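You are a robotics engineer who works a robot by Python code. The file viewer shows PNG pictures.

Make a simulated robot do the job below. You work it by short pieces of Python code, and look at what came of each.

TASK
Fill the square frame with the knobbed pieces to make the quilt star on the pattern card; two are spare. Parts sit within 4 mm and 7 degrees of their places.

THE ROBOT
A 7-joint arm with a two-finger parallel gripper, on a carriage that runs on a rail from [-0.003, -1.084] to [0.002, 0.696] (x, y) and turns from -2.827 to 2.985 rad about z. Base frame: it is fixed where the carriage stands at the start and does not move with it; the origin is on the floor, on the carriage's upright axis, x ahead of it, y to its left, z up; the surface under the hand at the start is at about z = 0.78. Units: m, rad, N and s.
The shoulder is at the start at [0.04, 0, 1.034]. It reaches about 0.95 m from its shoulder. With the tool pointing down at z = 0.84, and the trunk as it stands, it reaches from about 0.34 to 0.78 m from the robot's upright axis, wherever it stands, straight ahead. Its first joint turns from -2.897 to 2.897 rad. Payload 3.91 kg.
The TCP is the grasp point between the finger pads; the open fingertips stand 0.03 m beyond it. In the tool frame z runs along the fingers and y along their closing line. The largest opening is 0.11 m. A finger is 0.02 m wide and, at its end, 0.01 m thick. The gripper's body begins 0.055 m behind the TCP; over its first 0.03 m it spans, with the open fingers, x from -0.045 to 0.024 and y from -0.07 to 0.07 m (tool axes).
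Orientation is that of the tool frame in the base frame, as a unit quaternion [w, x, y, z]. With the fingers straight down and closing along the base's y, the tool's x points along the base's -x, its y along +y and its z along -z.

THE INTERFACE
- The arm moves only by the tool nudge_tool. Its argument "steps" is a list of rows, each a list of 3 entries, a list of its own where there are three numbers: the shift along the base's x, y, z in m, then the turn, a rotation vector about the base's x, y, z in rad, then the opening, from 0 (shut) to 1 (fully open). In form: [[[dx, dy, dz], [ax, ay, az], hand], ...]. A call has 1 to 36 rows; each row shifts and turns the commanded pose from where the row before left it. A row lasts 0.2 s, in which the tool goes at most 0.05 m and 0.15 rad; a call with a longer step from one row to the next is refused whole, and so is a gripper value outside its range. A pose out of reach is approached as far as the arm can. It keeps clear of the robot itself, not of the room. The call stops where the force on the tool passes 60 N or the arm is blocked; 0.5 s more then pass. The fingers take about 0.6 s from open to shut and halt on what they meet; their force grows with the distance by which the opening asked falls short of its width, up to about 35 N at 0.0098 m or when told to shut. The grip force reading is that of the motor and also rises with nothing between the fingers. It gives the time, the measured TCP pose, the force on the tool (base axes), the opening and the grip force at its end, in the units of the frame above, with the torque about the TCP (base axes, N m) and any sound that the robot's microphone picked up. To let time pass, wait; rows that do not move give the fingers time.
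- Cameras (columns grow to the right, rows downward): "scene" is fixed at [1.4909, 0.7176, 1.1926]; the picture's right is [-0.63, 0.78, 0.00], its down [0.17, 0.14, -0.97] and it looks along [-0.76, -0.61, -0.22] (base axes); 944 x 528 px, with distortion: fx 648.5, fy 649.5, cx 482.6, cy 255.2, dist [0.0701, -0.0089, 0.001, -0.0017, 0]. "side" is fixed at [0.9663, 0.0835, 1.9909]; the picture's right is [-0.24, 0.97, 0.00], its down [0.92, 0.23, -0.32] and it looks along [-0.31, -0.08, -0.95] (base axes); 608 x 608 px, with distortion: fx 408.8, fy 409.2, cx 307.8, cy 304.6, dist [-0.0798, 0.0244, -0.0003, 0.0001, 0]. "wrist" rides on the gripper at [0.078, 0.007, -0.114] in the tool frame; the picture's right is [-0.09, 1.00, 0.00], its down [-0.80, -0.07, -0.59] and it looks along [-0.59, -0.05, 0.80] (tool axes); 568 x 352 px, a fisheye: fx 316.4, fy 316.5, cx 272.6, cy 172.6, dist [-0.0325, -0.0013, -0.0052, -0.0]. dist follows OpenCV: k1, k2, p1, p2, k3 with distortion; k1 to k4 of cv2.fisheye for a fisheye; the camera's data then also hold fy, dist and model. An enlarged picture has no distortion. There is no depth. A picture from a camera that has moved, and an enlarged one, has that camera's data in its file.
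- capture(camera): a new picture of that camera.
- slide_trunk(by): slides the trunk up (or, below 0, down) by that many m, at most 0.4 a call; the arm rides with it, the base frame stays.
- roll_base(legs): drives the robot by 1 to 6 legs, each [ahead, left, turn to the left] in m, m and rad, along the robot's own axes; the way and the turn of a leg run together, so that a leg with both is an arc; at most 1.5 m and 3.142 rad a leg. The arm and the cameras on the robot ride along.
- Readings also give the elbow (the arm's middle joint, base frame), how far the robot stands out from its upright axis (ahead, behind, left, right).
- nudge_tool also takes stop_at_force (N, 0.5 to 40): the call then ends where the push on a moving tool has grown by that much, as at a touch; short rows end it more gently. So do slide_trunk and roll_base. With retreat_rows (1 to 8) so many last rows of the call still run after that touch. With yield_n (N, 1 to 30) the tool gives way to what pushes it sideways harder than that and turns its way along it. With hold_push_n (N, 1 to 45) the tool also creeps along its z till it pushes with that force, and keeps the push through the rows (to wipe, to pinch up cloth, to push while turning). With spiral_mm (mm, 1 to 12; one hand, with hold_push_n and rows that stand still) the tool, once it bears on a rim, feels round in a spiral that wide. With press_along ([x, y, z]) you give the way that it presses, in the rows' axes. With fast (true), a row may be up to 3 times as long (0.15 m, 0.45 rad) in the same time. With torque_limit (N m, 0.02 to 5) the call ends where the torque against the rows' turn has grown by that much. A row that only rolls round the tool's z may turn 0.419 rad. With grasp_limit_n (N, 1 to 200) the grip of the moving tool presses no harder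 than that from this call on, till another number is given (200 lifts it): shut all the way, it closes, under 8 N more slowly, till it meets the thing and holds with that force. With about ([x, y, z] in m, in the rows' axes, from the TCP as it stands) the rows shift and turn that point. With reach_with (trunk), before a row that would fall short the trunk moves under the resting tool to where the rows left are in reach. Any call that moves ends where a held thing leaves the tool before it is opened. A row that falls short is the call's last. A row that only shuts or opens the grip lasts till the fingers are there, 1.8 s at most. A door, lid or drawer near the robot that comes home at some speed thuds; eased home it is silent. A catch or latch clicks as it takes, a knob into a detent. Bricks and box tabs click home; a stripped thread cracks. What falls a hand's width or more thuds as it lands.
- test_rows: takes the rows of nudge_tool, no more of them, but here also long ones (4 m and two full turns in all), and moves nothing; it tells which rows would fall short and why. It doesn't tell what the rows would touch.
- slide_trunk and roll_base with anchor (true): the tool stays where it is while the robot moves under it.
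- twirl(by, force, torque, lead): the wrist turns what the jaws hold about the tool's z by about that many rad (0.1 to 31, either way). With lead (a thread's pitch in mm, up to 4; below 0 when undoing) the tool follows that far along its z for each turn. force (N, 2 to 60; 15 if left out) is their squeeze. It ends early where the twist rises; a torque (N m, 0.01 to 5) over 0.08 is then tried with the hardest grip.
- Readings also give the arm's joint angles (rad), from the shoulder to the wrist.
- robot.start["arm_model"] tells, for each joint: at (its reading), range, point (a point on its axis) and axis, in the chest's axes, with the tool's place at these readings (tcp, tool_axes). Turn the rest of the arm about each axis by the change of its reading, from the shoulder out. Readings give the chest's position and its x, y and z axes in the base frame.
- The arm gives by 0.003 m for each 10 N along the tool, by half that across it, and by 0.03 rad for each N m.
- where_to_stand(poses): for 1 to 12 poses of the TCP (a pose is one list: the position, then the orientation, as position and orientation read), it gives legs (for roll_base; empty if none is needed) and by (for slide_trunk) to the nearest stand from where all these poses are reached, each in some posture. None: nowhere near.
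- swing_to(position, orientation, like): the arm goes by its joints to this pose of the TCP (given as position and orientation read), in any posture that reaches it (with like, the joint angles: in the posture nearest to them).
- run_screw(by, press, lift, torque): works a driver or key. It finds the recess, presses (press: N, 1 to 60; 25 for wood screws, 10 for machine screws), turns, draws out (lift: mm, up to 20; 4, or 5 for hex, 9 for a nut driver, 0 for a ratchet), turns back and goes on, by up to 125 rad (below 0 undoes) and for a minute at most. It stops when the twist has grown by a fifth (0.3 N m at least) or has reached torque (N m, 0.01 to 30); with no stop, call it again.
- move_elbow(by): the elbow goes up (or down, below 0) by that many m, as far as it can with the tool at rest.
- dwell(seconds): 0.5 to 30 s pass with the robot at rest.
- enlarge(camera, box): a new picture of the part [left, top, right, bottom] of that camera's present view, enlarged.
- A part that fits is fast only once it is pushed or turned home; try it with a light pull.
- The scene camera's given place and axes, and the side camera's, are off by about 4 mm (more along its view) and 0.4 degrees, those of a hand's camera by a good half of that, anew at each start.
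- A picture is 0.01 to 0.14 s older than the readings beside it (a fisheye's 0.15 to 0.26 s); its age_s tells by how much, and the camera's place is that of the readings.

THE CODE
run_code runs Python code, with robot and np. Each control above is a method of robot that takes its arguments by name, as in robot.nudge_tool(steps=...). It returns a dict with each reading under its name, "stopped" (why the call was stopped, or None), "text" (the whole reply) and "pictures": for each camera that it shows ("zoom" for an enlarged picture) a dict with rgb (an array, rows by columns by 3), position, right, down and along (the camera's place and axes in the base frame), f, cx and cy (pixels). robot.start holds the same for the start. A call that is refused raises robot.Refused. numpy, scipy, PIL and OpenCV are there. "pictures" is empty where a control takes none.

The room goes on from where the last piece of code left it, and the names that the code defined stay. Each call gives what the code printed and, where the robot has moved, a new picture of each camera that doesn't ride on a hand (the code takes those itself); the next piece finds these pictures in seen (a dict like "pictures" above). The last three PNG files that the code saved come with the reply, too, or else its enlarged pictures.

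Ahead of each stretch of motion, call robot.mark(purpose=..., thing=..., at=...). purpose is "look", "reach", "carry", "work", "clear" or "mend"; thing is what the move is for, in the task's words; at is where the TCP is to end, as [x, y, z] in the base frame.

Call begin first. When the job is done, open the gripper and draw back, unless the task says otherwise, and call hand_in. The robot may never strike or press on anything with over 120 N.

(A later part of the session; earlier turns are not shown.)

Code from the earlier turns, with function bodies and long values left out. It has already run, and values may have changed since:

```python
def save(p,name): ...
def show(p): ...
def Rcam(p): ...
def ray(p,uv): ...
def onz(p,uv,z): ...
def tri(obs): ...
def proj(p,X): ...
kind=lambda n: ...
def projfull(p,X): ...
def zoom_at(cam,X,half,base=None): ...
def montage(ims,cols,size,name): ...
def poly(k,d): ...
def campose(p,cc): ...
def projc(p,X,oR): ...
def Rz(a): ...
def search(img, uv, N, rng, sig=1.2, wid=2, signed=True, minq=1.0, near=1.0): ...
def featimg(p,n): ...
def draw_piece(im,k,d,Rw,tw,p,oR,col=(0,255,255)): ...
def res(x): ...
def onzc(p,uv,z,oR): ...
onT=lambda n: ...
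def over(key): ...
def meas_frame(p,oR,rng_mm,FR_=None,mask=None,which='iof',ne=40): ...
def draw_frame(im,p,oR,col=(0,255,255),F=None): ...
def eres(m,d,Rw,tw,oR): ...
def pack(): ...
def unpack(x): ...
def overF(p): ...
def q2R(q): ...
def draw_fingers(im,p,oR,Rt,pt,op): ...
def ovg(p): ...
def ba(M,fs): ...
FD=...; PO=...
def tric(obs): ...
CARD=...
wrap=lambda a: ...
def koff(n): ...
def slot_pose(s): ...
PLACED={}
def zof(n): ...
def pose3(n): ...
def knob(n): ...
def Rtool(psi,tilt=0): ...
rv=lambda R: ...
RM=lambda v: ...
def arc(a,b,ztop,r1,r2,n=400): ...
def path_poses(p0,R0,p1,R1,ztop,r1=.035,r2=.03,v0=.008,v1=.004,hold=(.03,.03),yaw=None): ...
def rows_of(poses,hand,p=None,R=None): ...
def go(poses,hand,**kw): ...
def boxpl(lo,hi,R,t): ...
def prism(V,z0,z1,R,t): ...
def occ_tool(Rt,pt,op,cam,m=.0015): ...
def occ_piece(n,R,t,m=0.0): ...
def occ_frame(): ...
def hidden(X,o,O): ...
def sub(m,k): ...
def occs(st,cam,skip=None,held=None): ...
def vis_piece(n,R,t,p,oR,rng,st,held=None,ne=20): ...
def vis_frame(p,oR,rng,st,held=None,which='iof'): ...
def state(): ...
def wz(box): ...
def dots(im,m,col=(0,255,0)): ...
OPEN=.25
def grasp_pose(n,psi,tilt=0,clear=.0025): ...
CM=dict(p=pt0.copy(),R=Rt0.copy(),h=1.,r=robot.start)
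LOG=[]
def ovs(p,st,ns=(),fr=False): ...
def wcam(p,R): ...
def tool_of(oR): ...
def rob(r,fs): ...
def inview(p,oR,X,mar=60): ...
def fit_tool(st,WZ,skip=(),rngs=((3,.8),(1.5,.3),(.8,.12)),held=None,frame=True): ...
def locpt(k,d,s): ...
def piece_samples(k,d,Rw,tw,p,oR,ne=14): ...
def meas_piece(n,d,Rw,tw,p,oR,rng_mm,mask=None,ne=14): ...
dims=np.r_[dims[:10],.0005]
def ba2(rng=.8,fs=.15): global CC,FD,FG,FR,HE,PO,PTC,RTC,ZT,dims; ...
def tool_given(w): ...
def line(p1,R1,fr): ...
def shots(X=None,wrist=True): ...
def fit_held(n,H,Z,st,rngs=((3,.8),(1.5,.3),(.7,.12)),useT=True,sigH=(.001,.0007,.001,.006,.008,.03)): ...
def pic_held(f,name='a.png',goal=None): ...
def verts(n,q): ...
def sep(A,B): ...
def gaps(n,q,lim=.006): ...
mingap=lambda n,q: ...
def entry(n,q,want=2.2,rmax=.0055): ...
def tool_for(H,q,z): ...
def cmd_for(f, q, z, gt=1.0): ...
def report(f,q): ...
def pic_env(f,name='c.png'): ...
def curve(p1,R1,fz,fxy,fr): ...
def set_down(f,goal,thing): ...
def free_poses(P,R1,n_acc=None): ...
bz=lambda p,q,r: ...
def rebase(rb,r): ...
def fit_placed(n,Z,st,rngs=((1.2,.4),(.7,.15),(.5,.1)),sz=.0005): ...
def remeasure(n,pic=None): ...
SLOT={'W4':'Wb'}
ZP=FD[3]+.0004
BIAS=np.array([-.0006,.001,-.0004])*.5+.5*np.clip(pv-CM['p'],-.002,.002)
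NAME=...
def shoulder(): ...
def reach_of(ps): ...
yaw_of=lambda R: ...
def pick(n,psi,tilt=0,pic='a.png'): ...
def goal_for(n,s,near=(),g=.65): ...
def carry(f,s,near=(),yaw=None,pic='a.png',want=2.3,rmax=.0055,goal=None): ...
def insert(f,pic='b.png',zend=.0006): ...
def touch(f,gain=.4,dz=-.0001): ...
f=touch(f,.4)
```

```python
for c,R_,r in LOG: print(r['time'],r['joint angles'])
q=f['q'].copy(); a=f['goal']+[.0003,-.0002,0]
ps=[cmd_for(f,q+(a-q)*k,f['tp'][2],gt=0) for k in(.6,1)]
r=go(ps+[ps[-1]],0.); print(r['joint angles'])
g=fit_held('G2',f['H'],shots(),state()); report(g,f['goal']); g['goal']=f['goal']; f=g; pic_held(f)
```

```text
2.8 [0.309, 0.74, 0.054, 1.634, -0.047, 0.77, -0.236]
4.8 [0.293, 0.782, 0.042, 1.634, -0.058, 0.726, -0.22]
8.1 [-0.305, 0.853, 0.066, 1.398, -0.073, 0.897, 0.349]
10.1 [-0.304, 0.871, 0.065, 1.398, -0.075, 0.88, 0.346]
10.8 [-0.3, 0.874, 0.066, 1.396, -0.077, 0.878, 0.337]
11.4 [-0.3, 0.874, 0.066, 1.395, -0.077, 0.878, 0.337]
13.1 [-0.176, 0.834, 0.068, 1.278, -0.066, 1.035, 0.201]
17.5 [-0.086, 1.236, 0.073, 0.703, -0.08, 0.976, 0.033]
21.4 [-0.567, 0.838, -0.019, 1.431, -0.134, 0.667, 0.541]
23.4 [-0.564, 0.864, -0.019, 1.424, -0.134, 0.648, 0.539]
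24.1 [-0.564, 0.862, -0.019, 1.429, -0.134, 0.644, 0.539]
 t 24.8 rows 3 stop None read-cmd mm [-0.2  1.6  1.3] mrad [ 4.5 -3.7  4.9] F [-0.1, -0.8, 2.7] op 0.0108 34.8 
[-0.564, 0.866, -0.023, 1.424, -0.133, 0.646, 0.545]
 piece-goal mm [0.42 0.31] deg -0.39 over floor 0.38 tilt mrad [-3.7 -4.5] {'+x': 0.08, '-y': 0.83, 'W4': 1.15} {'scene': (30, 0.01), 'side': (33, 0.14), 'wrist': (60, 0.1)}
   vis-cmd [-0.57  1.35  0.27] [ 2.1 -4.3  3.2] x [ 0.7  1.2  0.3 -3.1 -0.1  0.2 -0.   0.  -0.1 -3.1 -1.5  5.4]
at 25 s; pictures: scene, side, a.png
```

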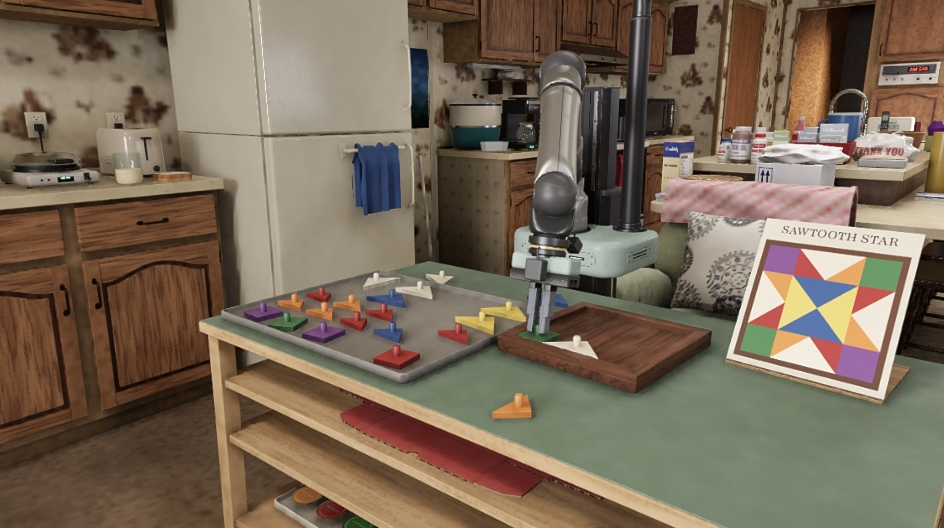

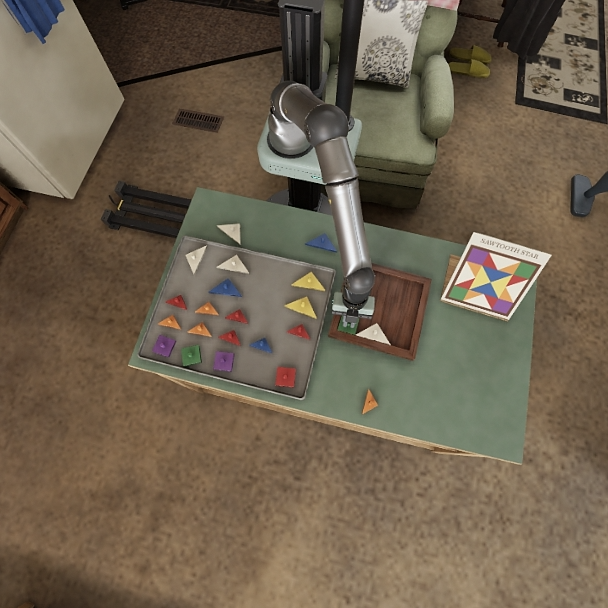

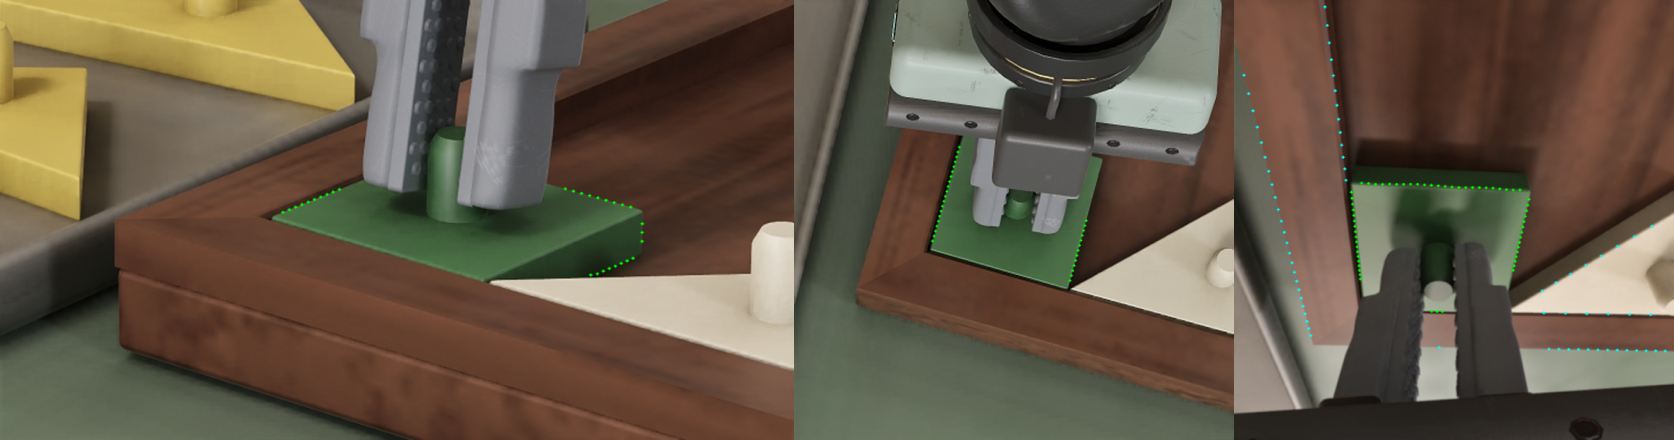

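```python
def release(f):
    n=f['n']; robot.mark(purpose='clear',thing=NAME[n[0]],at=CM['p'].tolist())
    go([(CM['p'],CM['R'])],OPEN); PLACED[n]=f['goal']; PO[n]=f['q'].copy()
cu,cv_=np.meshgrid(np.linspace(0,1,15),np.linspace(0,1,25)); cu=cu.reshape(-1,1); cv_=cv_.reshape(-1,1)
CARDP=(CARD[0]*(1-cu)+CARD[1]*cu)*(1-cv_)+(CARD[3]*(1-cu)+CARD[2]*cu)*cv_
def card_clear(p,R):
    L=(CARDP-p)@R; B=[([-.024,-.07,-.113],[.024,.07,-.055]),([-.046,-.022,-.102],[-.02,.022,-.055]),([-.06,-.06,-.27],[.06,.06,-.11]),([.04,-.025,-.155],[.11,.03,-.1])]
    return min(np.linalg.norm(np.maximum(np.maximum(np.array(a)-L,L-np.array(b)),0),axis=1).min() for a,b in B)
def precheck(n,psi,tilt,s,yaw=None):
    pg,Rg=grasp_pose(n,np.radians(psi),np.radians(tilt)); Rp,tp=pose3(n); H=(Rg.T@Rp,Rg.T@(tp-pg)); q=slot_pose(s)
    if kind(n)=='Q': y=np.radians(yaw or 0); q[2]=PO[n][2]+y+wrap((q[2]-PO[n][2]-y)*4)/4
    p,R=tool_for(H,q,ZP); print(n,s,'psi_p',np.degrees(yaw_of(R)).round(),'reach',round(reach_of([(pg,Rg)]),3),round(reach_of([(p,R)]),3),'card',round(min(card_clear(p+[0,0,z],R) for z in(0,.03,.06)),3))
precheck('P2',15,13,'Pbr'); precheck('G1',-12,16,'Gtr',60); precheck('G1',10,16,'Gtr',-30); precheck('P1',-15,19,'Ptl')
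def goal_for(n,s,near=(),g=.3,yaw=0,lam=.08):
    q0=slot_pose(s)
    if kind(n)=='Q': y=PO[n][2]+np.radians(yaw); q0[2]=y+wrap((q0[2]-y)*4)/4
    best=(1e9,q0)
    for step,rad in((.0003,.0024),(.0001,.0003)):
        c=best[1]
        for dx in np.arange(-rad,rad+1e-9,step):
            for dy in np.arange(-rad,rad+1e-9,step):
                q=c+[dx,dy,0]; G=gaps(n,q,.01)
                cost=sum((G.get(k,10)-g)**2 for k in near)+4*sum(max(0,(g if k in near else .5)-v)**2 for k,v in G.items())+lam*np.sum(((q-q0)[:2]*1000)**2)
                if cost<best[0]: best=(cost,q)
    return best[1]
release(f)
BIAS=np.array([0,.0004,-.0001])
f=pick('P2',15,13,pic='c.png'); remeasure('G2'); remeasure('W4')
f=carry(f,'Pbr',('+x','+y'))
```

```text
P2 Pbr psi_p 4.0 reach 0.718 0.715 card 0.12
G1 Gtr psi_p 50.0 reach 0.719 0.582 card 0.052
G1 Gtr psi_p -18.0 reach 0.722 0.624 card 0.015
P1 Ptl psi_p -12.0 reach 0.718 0.481 card 0.181
 t 25.6 rows 1 stop None read-cmd mm [-1.1  1.7 -0.6] mrad [0.2 4.  4.5] F [0.4, 0.2, -0.4] op 0.0279 0.0 
 reach 0.718 every row is in reach
 t 29.5 rows 17 stop None read-cmd mm [-0.6  0.8 -0.4] mrad [-1.9  0.2  2.4] F [0.7, 0.0, -0.3] op 0.0111 35.4 
 gripped P2 moved [-0.31  1.31] -0.09 dz 0.35 tilt [7.2 2.7] vis-cmd [-0.46  1.37  0.08] knob [ 0.6   0.12 25.76] {'scene': (74, 0.02), 'side': (49, 0.07), 'wrist': (59, 0.07)}
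 now G2 [0.73 0.1 ] -0.38 moved 0.11 {'+x': -0.02, '-y': 0.84, 'W4': 1.14} [(57, 0.02), (72, 0.04), 'dz 0.29']
 now W4 [ 0.2  -0.77] 0.34 moved 0.01 {'+x': 0.24, 'G2': 1.14} [(51, 0.01), (48, 0.01), 'dz 0.40']
 goal [0.6 0.5] {'+x': 0.3, '+y': 0.35, 'W4': 2.94} entry [-3.55 -1.85] {'+x': 3.77, '+y': 2.35, 'W4': 2.71}
 reach 0.717 turn -10.6 every row is in reach
 t 33.8 rows 21 stop None read-cmd mm [-0.8  1.1  1.4] mrad [-2.3 -1.8 -2.3] F [0.1, 0.0, 0.0] op 0.0111 35.1 
 piece-goal mm [-0.58  0.49] deg -0.14 over floor 15.67 tilt mrad [ 4.7 -2.7] {'+x': 4.3, '+y': 1.82, 'W4': 3.47} {'scene': (74, 0.03), 'side': (59, 0.05), 'wrist': (58, 0.13)}
   vis-cmd [-0.23  1.13  1.17] [-0.3  0.2 -0. ] x [-0.4  0.7 -0.2  3.7  3.4 -0.6  0.2 -0.2 -0.8  2.2 -3.3  0.1]
at 34 s; pictures: scene, side, c.png, a.png
```

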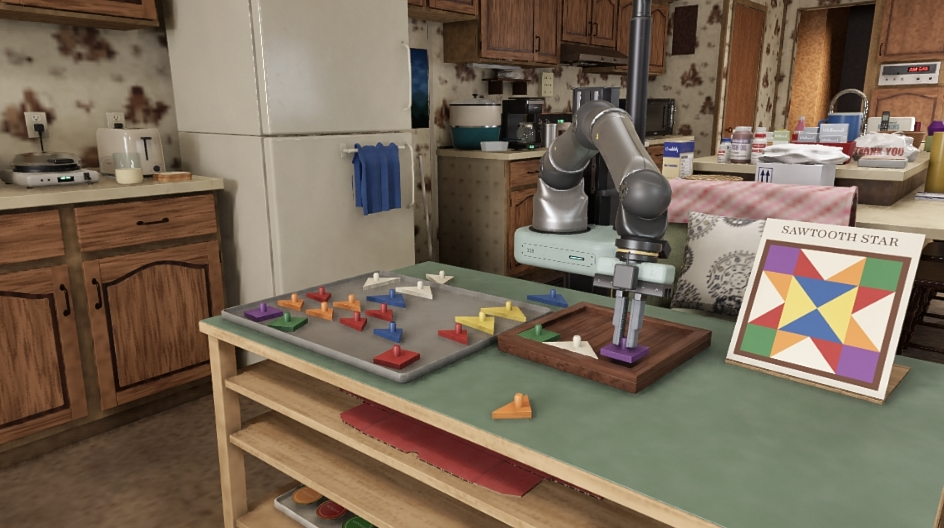

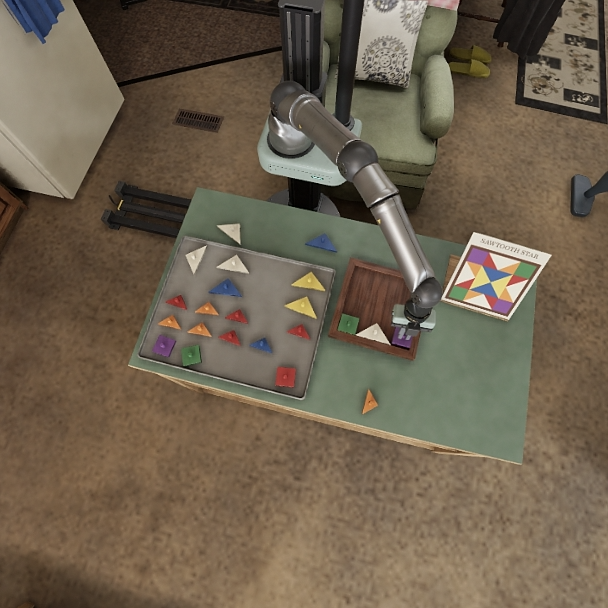

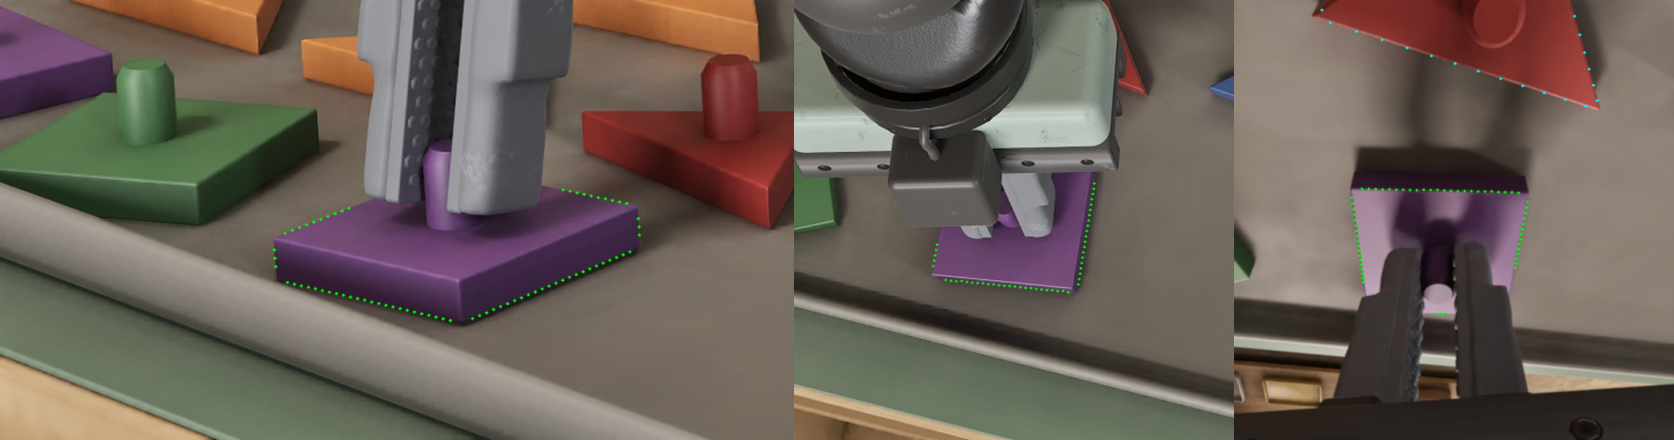

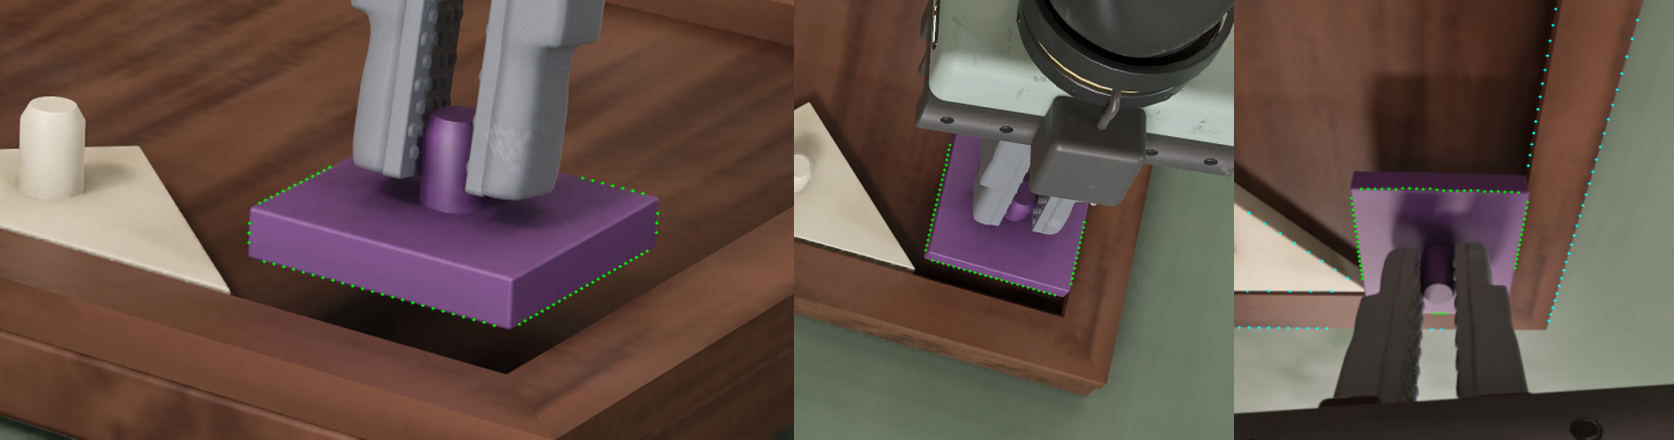

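```python
def insert(f,pic='b.png',zend=.0001,fmax=6):
    n,goal,ent=f['n'],f['goal'],f['ent']; q=f['q'].copy(); q[2]=goal[2]+wrap(q[2]-goal[2])
    gl=goal.copy(); en=ent.copy()
    e=goal[2]-q[2]; gl[2]=en[2]=q[2]+np.sign(e)*max(abs(e)-.002,abs(e)*.5)
    z0=f['tp'][2]; zt=ZP+dims[3]; z1=ZP+zend
    assert z0>zt+.0015
    W=[(q+(en-q)*.65,zt+(z0-zt)*.7),(en,zt+(z0-zt)*.25),(en,zt-.0015),(en+(gl-en)*.3,zt-.0042),(en+(gl-en)*.7,zt-.0066),(gl,z1+.001),(gl,z1)]
    ps=[cmd_for(f,a,z,gt=0) for a,z in W]; b=f['p']-CM['p']
    r=go(ps+[ps[-1]]*2,0.,stop_at_force=fmax)
    if r['stopped']:
        print(r['text']); CM['p']=np.array(r['position'])-b
    g=fit_held(n,f['H'],shots(),state())
    if r['stopped']: CM['p']=g['p']-b
    report(g,goal); g['goal'],g['ent']=goal,ent; g['stopped']=r['stopped']; print('   mean force',r.get('mean force'))
    if pic: pic_held(g,pic)
    return g
f=insert(f)
```

```text
t 35.8 rows 9 stop None read-cmd mm [0.6 1.1 0.8] mrad [-2.3 -1.8 -3.5] F [-0.3, 0.2, -0.4] op 0.0111 34.7 
 piece-goal mm [-0.57 -0.41] deg -0.33 over floor 0.52 tilt mrad [ 3.6 -4.8] {'+x': 0.7, '+y': 0.64, 'W4': 2.35} {'scene': (20, 0.02), 'side': (12, 0.03), 'wrist': (58, 0.07)}
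   vis-cmd [-0.49  0.73  1.06] [-1.3  0.5 -1.4] x [ 0.3  1.8 -1.1  2.4  2.  -0.1  0.3  0.1 -0.2  0.9 -2.4  2.9]
   mean force [0.05, -0.08, -0.22]
at 36 s; pictures: scene, side, b.png
```

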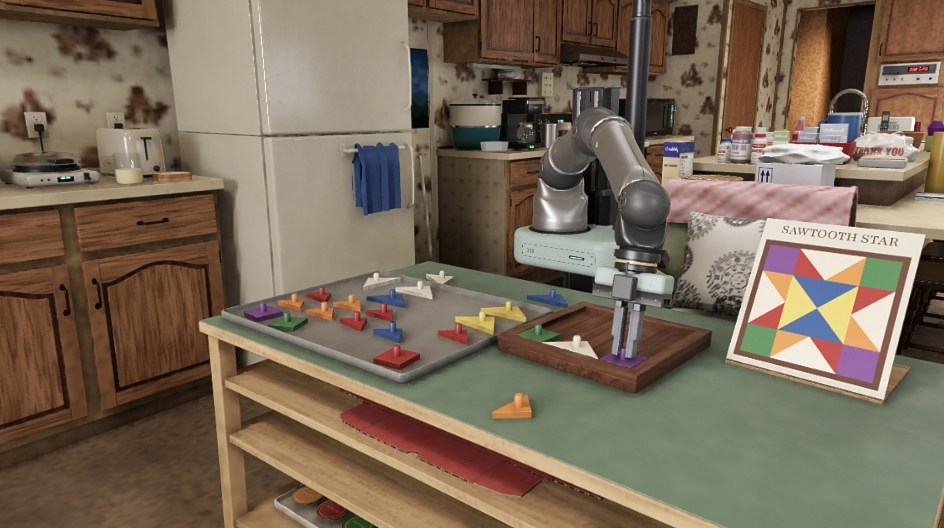

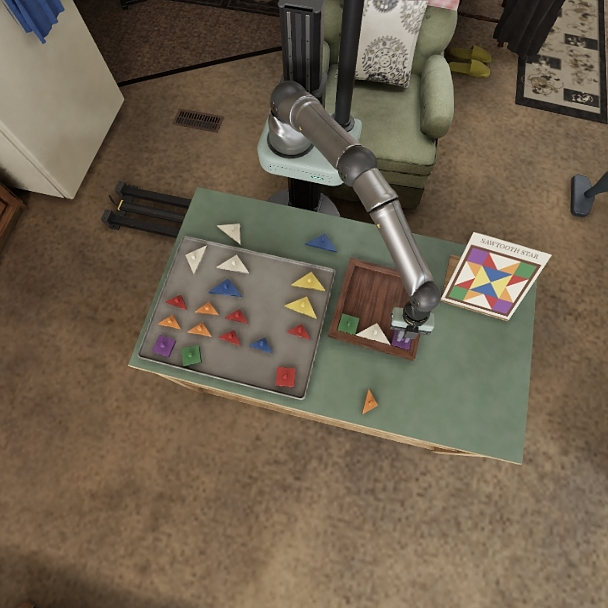

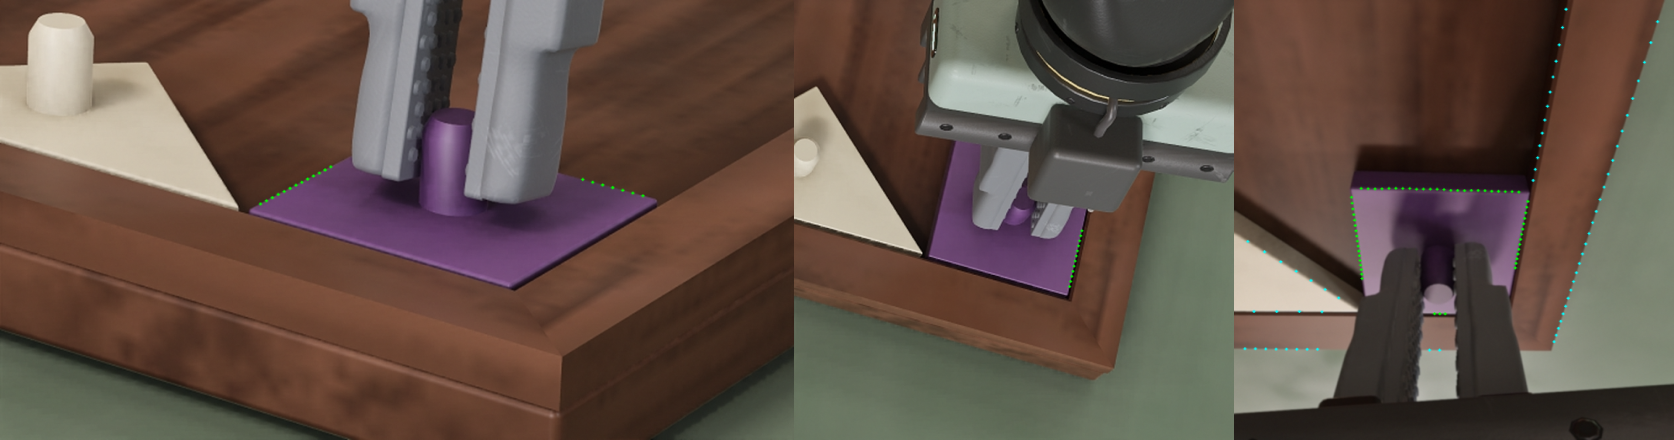

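```python
release(f)
BIAS=np.array([-.0002,.0007,.0001])
f=pick('G1',-12,16,pic='c.png'); remeasure('P2')
f=carry(f,'Gtr',yaw=60,goal=goal_for('G1','Gtr',('-x','+y'),yaw=60))
```

```text
t 36.4 rows 1 stop None read-cmd mm [0.6 1.1 0.9] mrad [-2.3 -1.8 -3.5] F [0.5, 0.1, 0.7] op 0.0277 0.1 
 reach 0.719 every row is in reach
 t 41.5 rows 23 stop None read-cmd mm [-1.3 -0.4 -0. ] mrad [1.  0.8 1.2] F [0.7, -0.4, -0.5] op 0.0111 34.8 
 gripped G1 moved [-0.15 -0.52] 0.0 dz 0.34 tilt [-9.7 -1.3] vis-cmd [-0.3   0.09  0.2 ] knob [ 1.25  0.17 25.94] {'scene': (67, 0.02), 'side': (36, 0.11), 'wrist': (62, 0.06)}
 now P2 [ 0.18 -0.02] -0.17 moved 0.18 {'+x': 0.62, '+y': 0.81, 'W4': 2.33} [(46, 0.01), (48, 0.01), 'dz 0.42']
 goal [-0.5  0.6] {'-x': 0.35, '+y': 0.3} entry [ 2.03 -2.21] {'-x': 2.48, '+y': 2.42}
 reach 0.719 turn 61.7 every row is in reach
 t 46.6 rows 25 stop None read-cmd mm [-0.9  1.3  1.6] mrad [ 2.   4.2 -3.8] F [-0.6, 0.7, -0.2] op 0.0111 35.1 
 piece-goal mm [-0.15  0.48] deg -0.26 over floor 15.06 tilt mrad [-3.7 -5.4] {'-x': 2.19, '+y': 1.82} {'scene': (74, 0.04), 'side': (48, 0.06), 'wrist': (60, 0.07)}
   vis-cmd [-0.24  1.43  1.24] [ 2.8  2.8 -4.3] x [-0.1  0.2 -0.8 -0.2  0.4 -1.6  0.2 -0.2 -0.3 -1.8  3.1  0.6]
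at 47 s; pictures: scene, side, c.png, a.png
```

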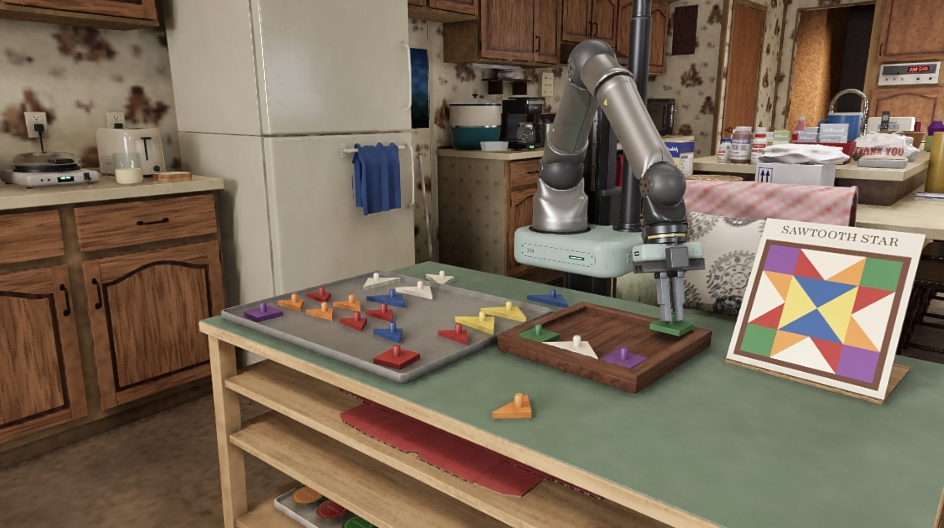

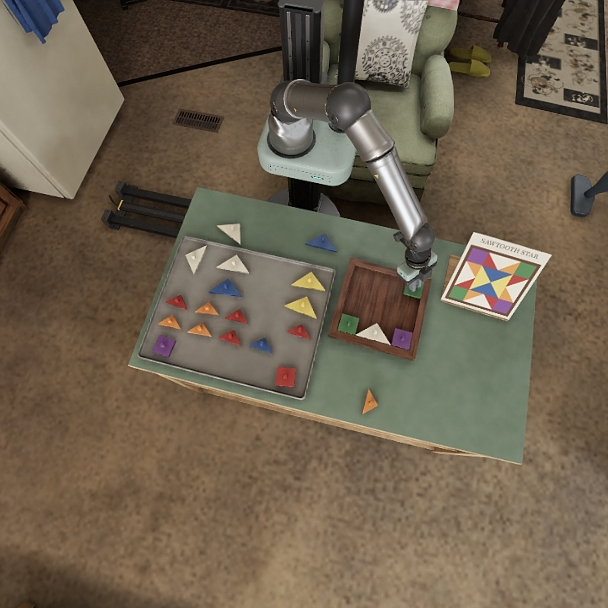

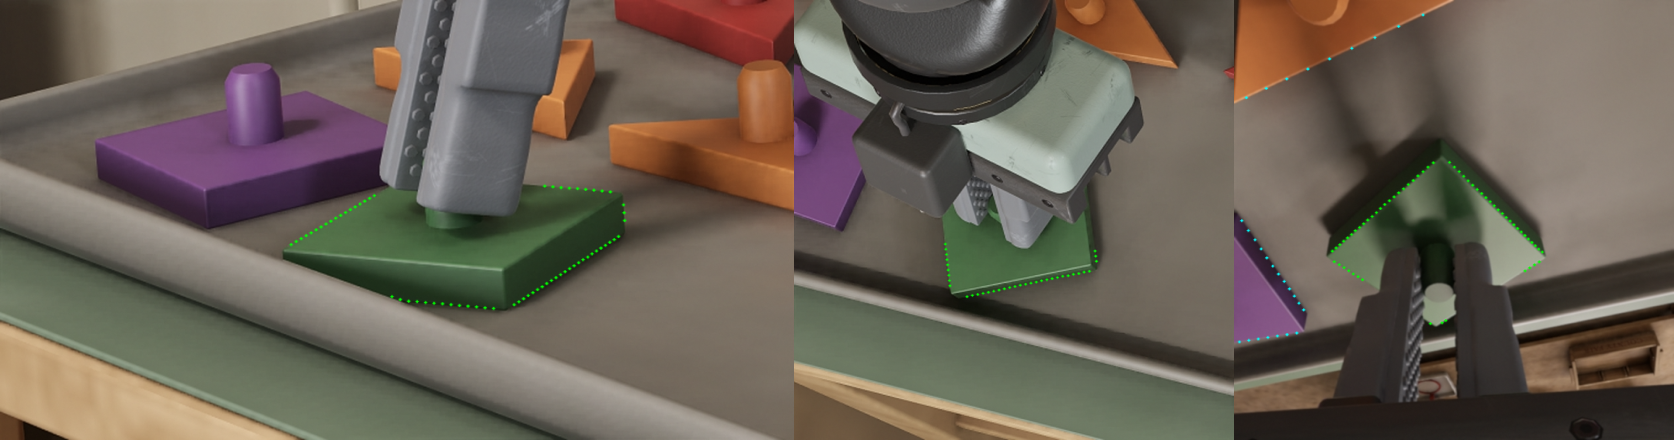

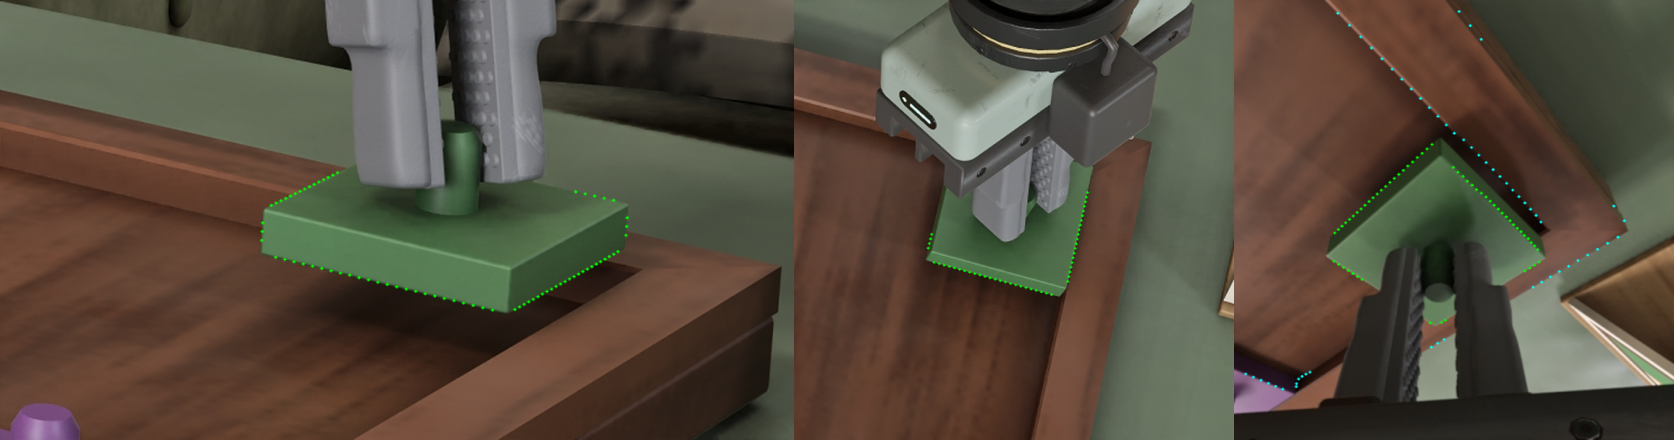

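```python
def good(f,near,lim=1.15):
    G=gaps(f['n'],f['q'],.01)
    return f['tp'][2]-ZP<.0009 and all(G.get(k,9)<lim for k in near) and np.linalg.norm((f['q']-f['goal'])[:2])<.0013 and abs(wrap(f['q'][2]-f['goal'][2]))<.015
f=insert(f)
if good(f,('-x','+y')):
    release(f)
    f=pick('P1',-15,19,pic='c.png'); remeasure('G1')
    f=carry(f,'Ptl',('-x','-y'))
```

```text
t 48.7 rows 9 stop None read-cmd mm [0.9 0.7 2.6] mrad [3.  4.  2.8] F [0.6, 0.2, 2.1] op 0.0111 35.0 
 piece-goal mm [ 0.29 -0.46] deg 0.09 over floor 0.24 tilt mrad [-1.3 -7.8] {'-x': 0.62, '+y': 0.7} {'scene': (43, 0.06), 'side': (46, 0.08), 'wrist': (62, 0.06)}
   vis-cmd [0.29 0.98 0.76] [2.7 2.4 1. ] x [-0.3  1.3 -0.1 -0.4 -0.6 -0.8  0.1  0.2 -0.3  0.4 -3.1  1.7]
   mean force [0.6, -0.17, 1.15]
 t 49.4 rows 1 stop None read-cmd mm [-0.2  1.3 -0.4] mrad [-3.4 -1.5  4.3] F [-0.4, 1.0, -0.9] op 0.0281 0.0 
 reach 0.719 every row is in reach
 t 55.1 rows 26 stop None read-cmd mm [-1.   1.7 -0.1] mrad [-1.4  3.5  5.2] F [-0.2, -0.1, -0.7] op 0.0109 35.1 
 gripped P1 moved [0.05 0.91] -0.22 dz 0.15 tilt [7.9 1.9] vis-cmd [-0.4   1.51  0.76] knob [ 1.3   0.07 27.07] {'scene': (85, 0.04), 'side': (41, 0.08), 'wrist': (39, 0.05)}
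 now G1 [-0.12  0.29] 0.19 moved 0.17 {'-x': 0.65, '+y': 0.5} [(71, 0.06), (74, 0.05), 'dz 0.54']
 goal [-0.6 -0.5] {'-x': 0.3, '-y': 0.35} entry [2.21 2.03] {'-x': 2.42, '-y': 2.48}
 reach 0.718 turn 2.9 every row is in reach
 t 60.0 rows 24 stop None read-cmd mm [-1.   2.2  0.6] mrad [-0.6 -3.6  6.7] F [0.4, 0.3, -0.3] op 0.0109 35.1 
 piece-goal mm [-0.2   0.28] deg 0.08 over floor 13.15 tilt mrad [ 8.2 -7.9] {'-x': 2.17, '-y': 2.71} {'scene': (81, 0.04), 'side': (71, 0.07), 'wrist': (37, 0.36)}
   vis-cmd [-0.84  1.46 -0.39] [-0.6 -4.5  4.5] x [ 0.   1.5 -0.  -0.6  0.8  2.2 -0.3 -0.4  0.2  0.3 -0.3 -1.9]
at 60 s; pictures: scene, side, b.png, c.png, a.png
```

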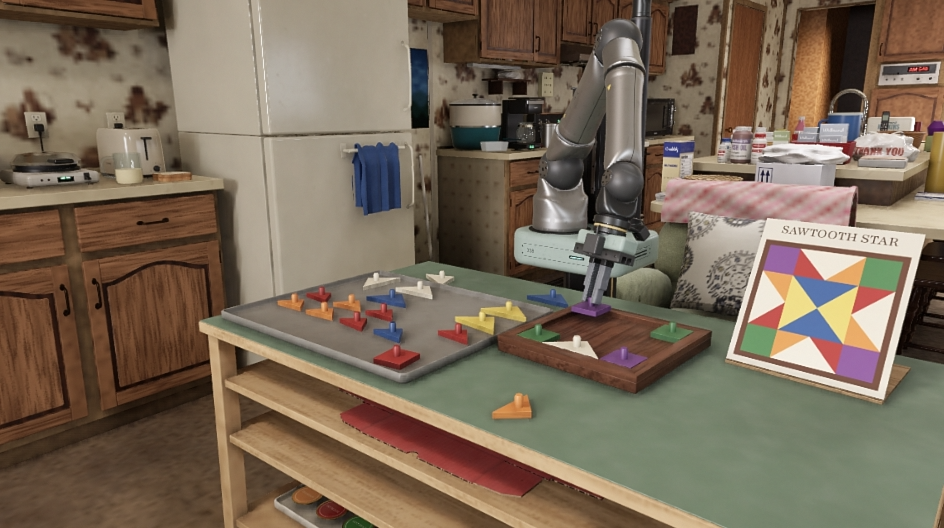

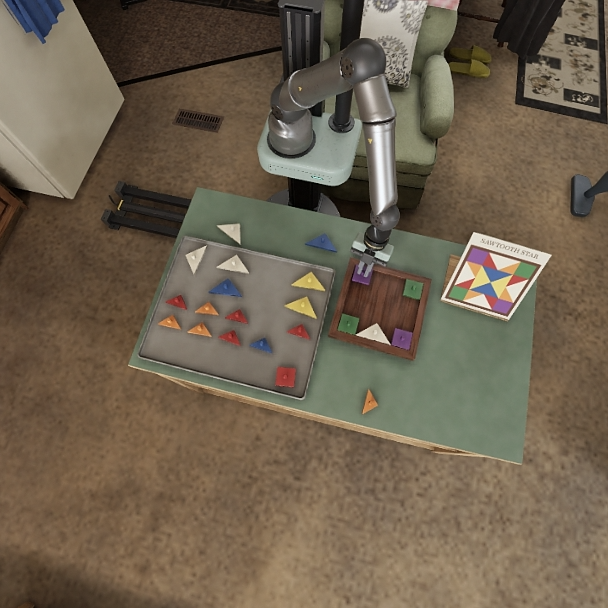

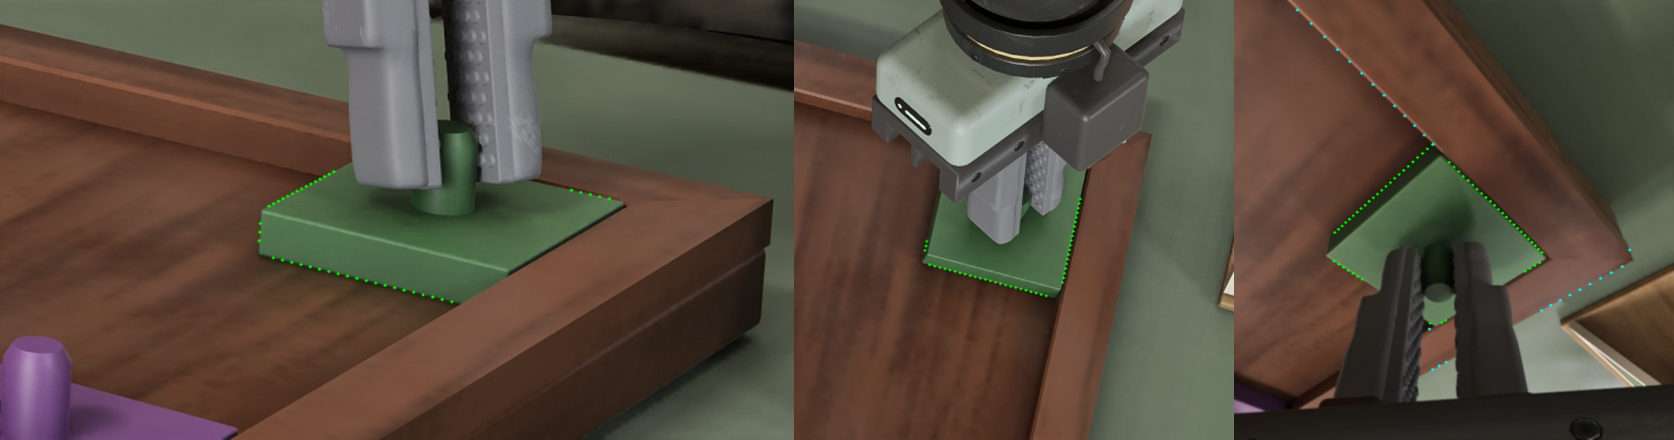

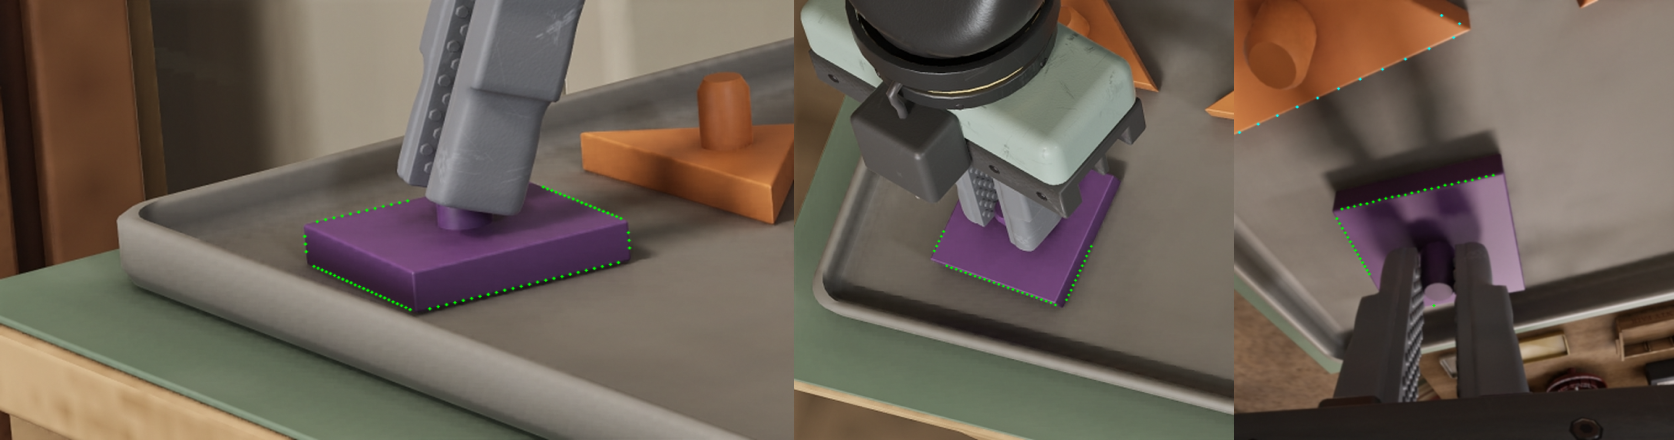

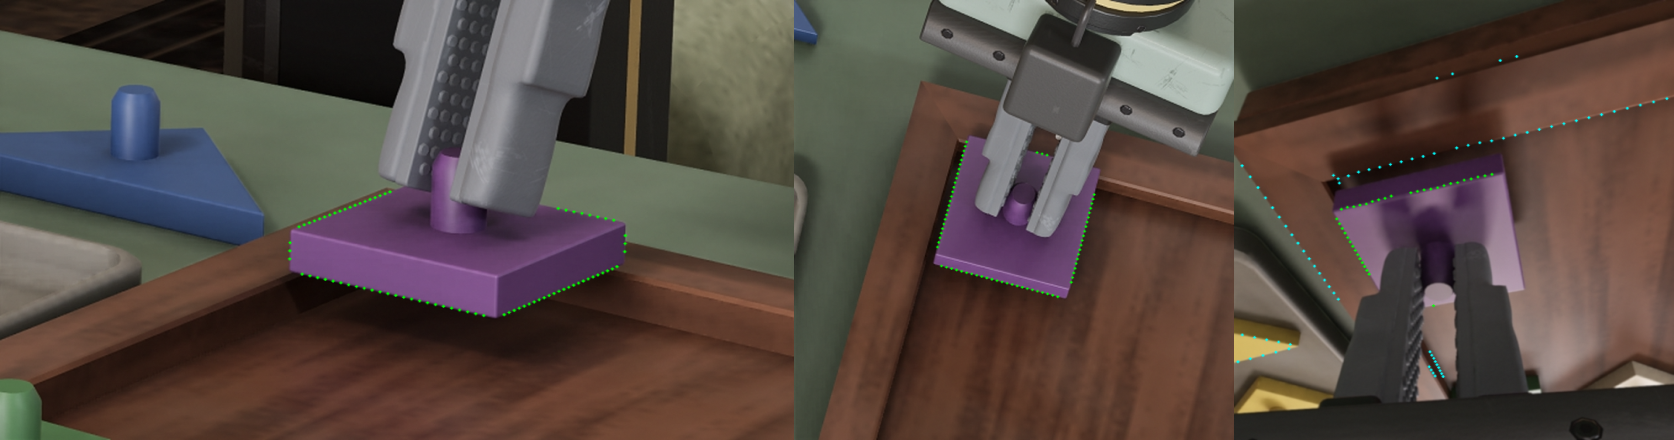

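```python
precheck('W2',-55,0,'Wt'); precheck('W3',-35,0,'Wr'); precheck('W1',40,0,'Wl')
f=insert(f)
if good(f,('-x','-y')):
    release(f); BIAS=np.array([-.0003,.001,.0003])
    f=pick('W2',-55,0,pic='c.png'); remeasure('P1')
    f=carry(f,'Wt',('-x',),rmax=.0035)
```

```text
W2 Wt psi_p 37.0 reach 0.511 0.578 card 0.112
W3 Wr psi_p 49.0 reach 0.463 0.701 card 0.092
W1 Wl psi_p -26.0 reach 0.359 0.584 card 0.206
 t 62.0 rows 9 stop None read-cmd mm [-0.3  0.7  0.4] mrad [-0.5 -5.6  5.5] F [1.9, 0.1, 0.8] op 0.0109 35.0 
 piece-goal mm [ 0.12 -0.33] deg -0.03 over floor 1.32 tilt mrad [  9.1 -10.6] {'-x': 0.43, '-y': 0.01} {'scene': (81, 0.03), 'side': (71, 0.07), 'wrist': (39, 0.38)}
   vis-cmd [-1.01  1.03  0.54] [-0.  -7.2  4.6] x [ 0.6 -0.2  0.4  0.5  0.9  1.4 -0.1  0.1  0.2  0.1  0.1  1.4]
   mean force [1.38, -0.08, 0.1]
at 62 s; pictures: scene, side, b.png
```

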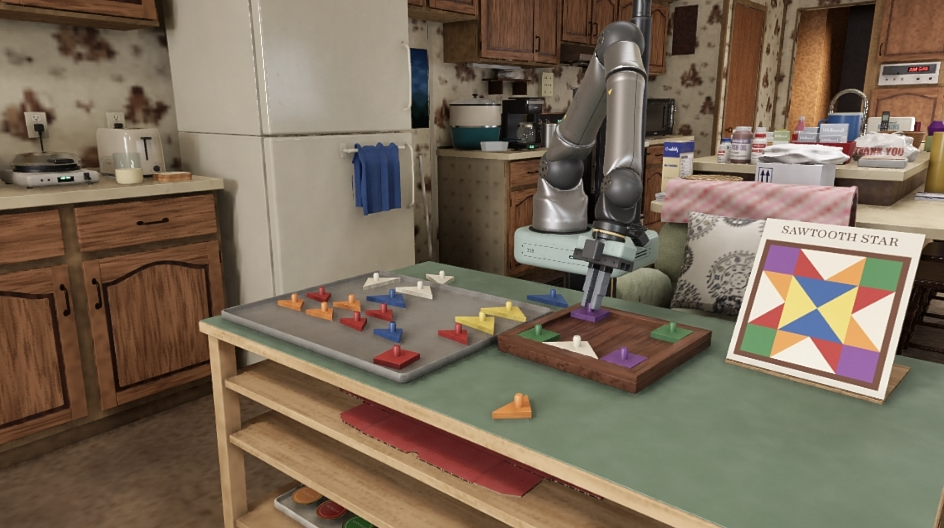

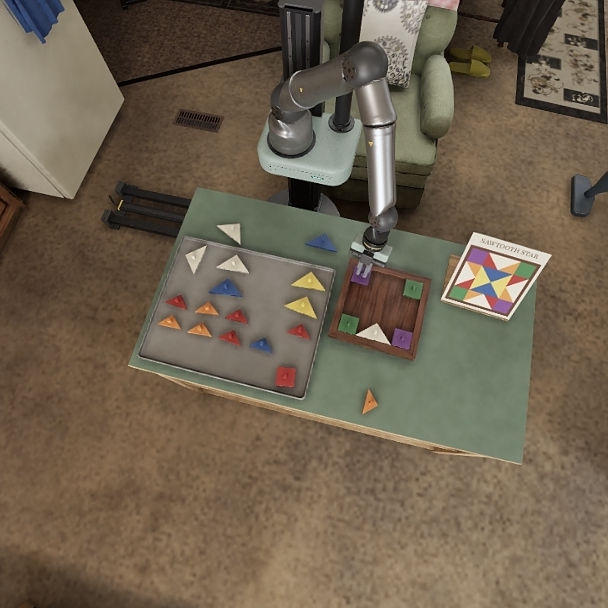

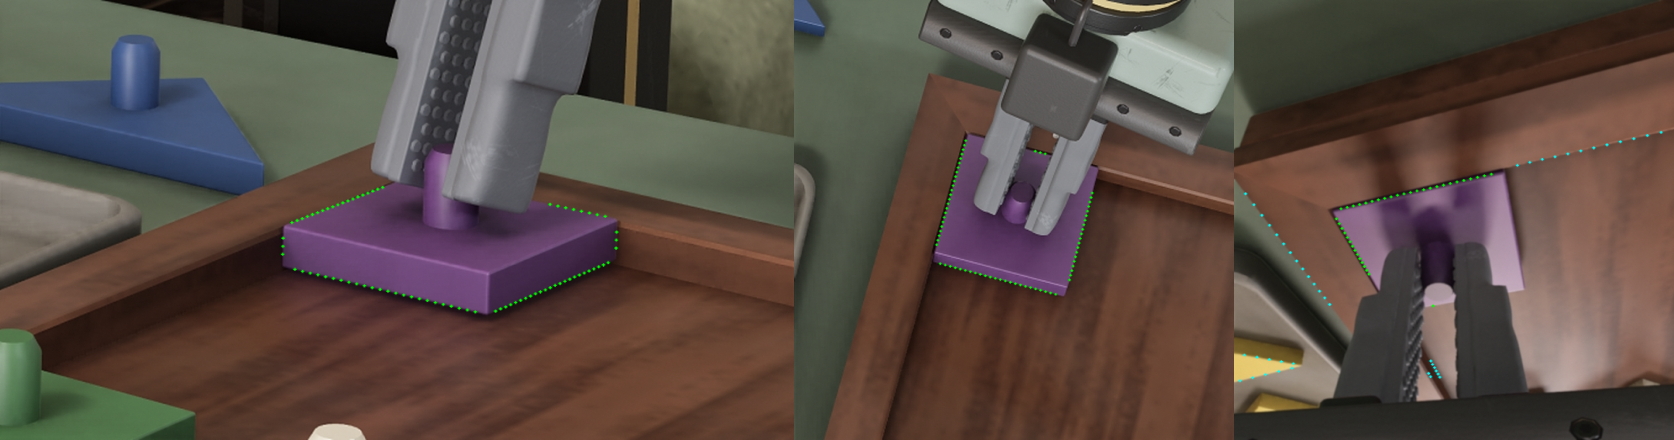

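```python
def release(f):
    n=f['n']; h=f['tp'][2]-ZP
    robot.mark(purpose='clear',thing=NAME[n[0]],at=CM['p'].tolist())
    if h>.0006:
        e=(CM['p']-[0,0,h-.0002],CM['R']); go([e,e],[0.,OPEN])
    else: go([(CM['p'],CM['R'])],OPEN)
    PLACED[n]=f['goal']; PO[n]=f['q'].copy()
def good(f,near,lim=1.15):
    G=gaps(f['n'],f['q'],.01)
    return f['tp'][2]-ZP<.0015 and all(G.get(k,9)<lim for k in near) and np.linalg.norm((f['q']-f['goal'])[:2])<.0013 and abs(wrap(f['q'][2]-f['goal'][2]))<.015
release(f); BIAS=np.array([-.0003,.001,.0003])
f=pick('W2',-55,0,pic='c.png'); remeasure('P1')
f=carry(f,'Wt',rmax=.0035,goal=goal_for('W2','Wt',('-x',),g=.45))
```

```text
t 62.7 rows 2 stop None read-cmd mm [-1.6  1.3 -0.8] mrad [-5.7  0.9  4.4] F [-0.7, -0.2, -0.2] op 0.0281 0.1 
 reach 0.512 every row is in reach
 t 67.4 rows 21 stop None read-cmd mm [0.7 0.6 1.1] mrad [ 1.8 -0.9 -0.5] F [0.4, -0.4, -0.2] op 0.0106 35.0 
 gripped W2 moved [-0.58 -0.31] -0.07 dz 0.1 tilt [3.2 0.7] vis-cmd [-0.2   0.23  1.01] knob [ 0.69 -0.33 24.55] {'scene': (61, 0.03), 'side': (36, 0.06), 'wrist': (49, 0.04)}
 now P1 [-0.47 -0.88] -0.0 moved 0.05 {'-x': 0.45, '-y': -0.02} [(102, 0.05), (96, 0.06), 'dz 0.40']
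 goal [-0.3  0. ] {'-x': 0.49, 'G1': 1.97, 'P1': 2.65} entry [ 2.46 -0.43] {'-x': 2.97, 'G1': 2.3, 'P1': 2.32}
 reach 0.581 turn 92.2 every row is in reach
 t 72.3 rows 24 stop None read-cmd mm [-0.8  1.1  0.2] mrad [ 5.1 -2.5 -1.2] F [-1.3, -0.6, -0.2] op 0.0106 35.1 
 piece-goal mm [-1.34  1.33] deg 0.03 over floor 14.45 tilt mrad [ 6.3 -0.9] {'-x': 1.54, 'G1': 1.03, 'P1': 3.59} {'scene': (60, 0.03), 'side': (18, 0.02), 'wrist': (49, 0.03)}
   vis-cmd [-1.54  2.07  0.32] [ 6.9 -1.4  1.1] x [-0.1  0.5  0.8  1.4  0.1  0.9  0.1  0.1 -0.8  0.8 -1.  -1.6]
at 72 s; pictures: scene, side, c.png, a.png
```

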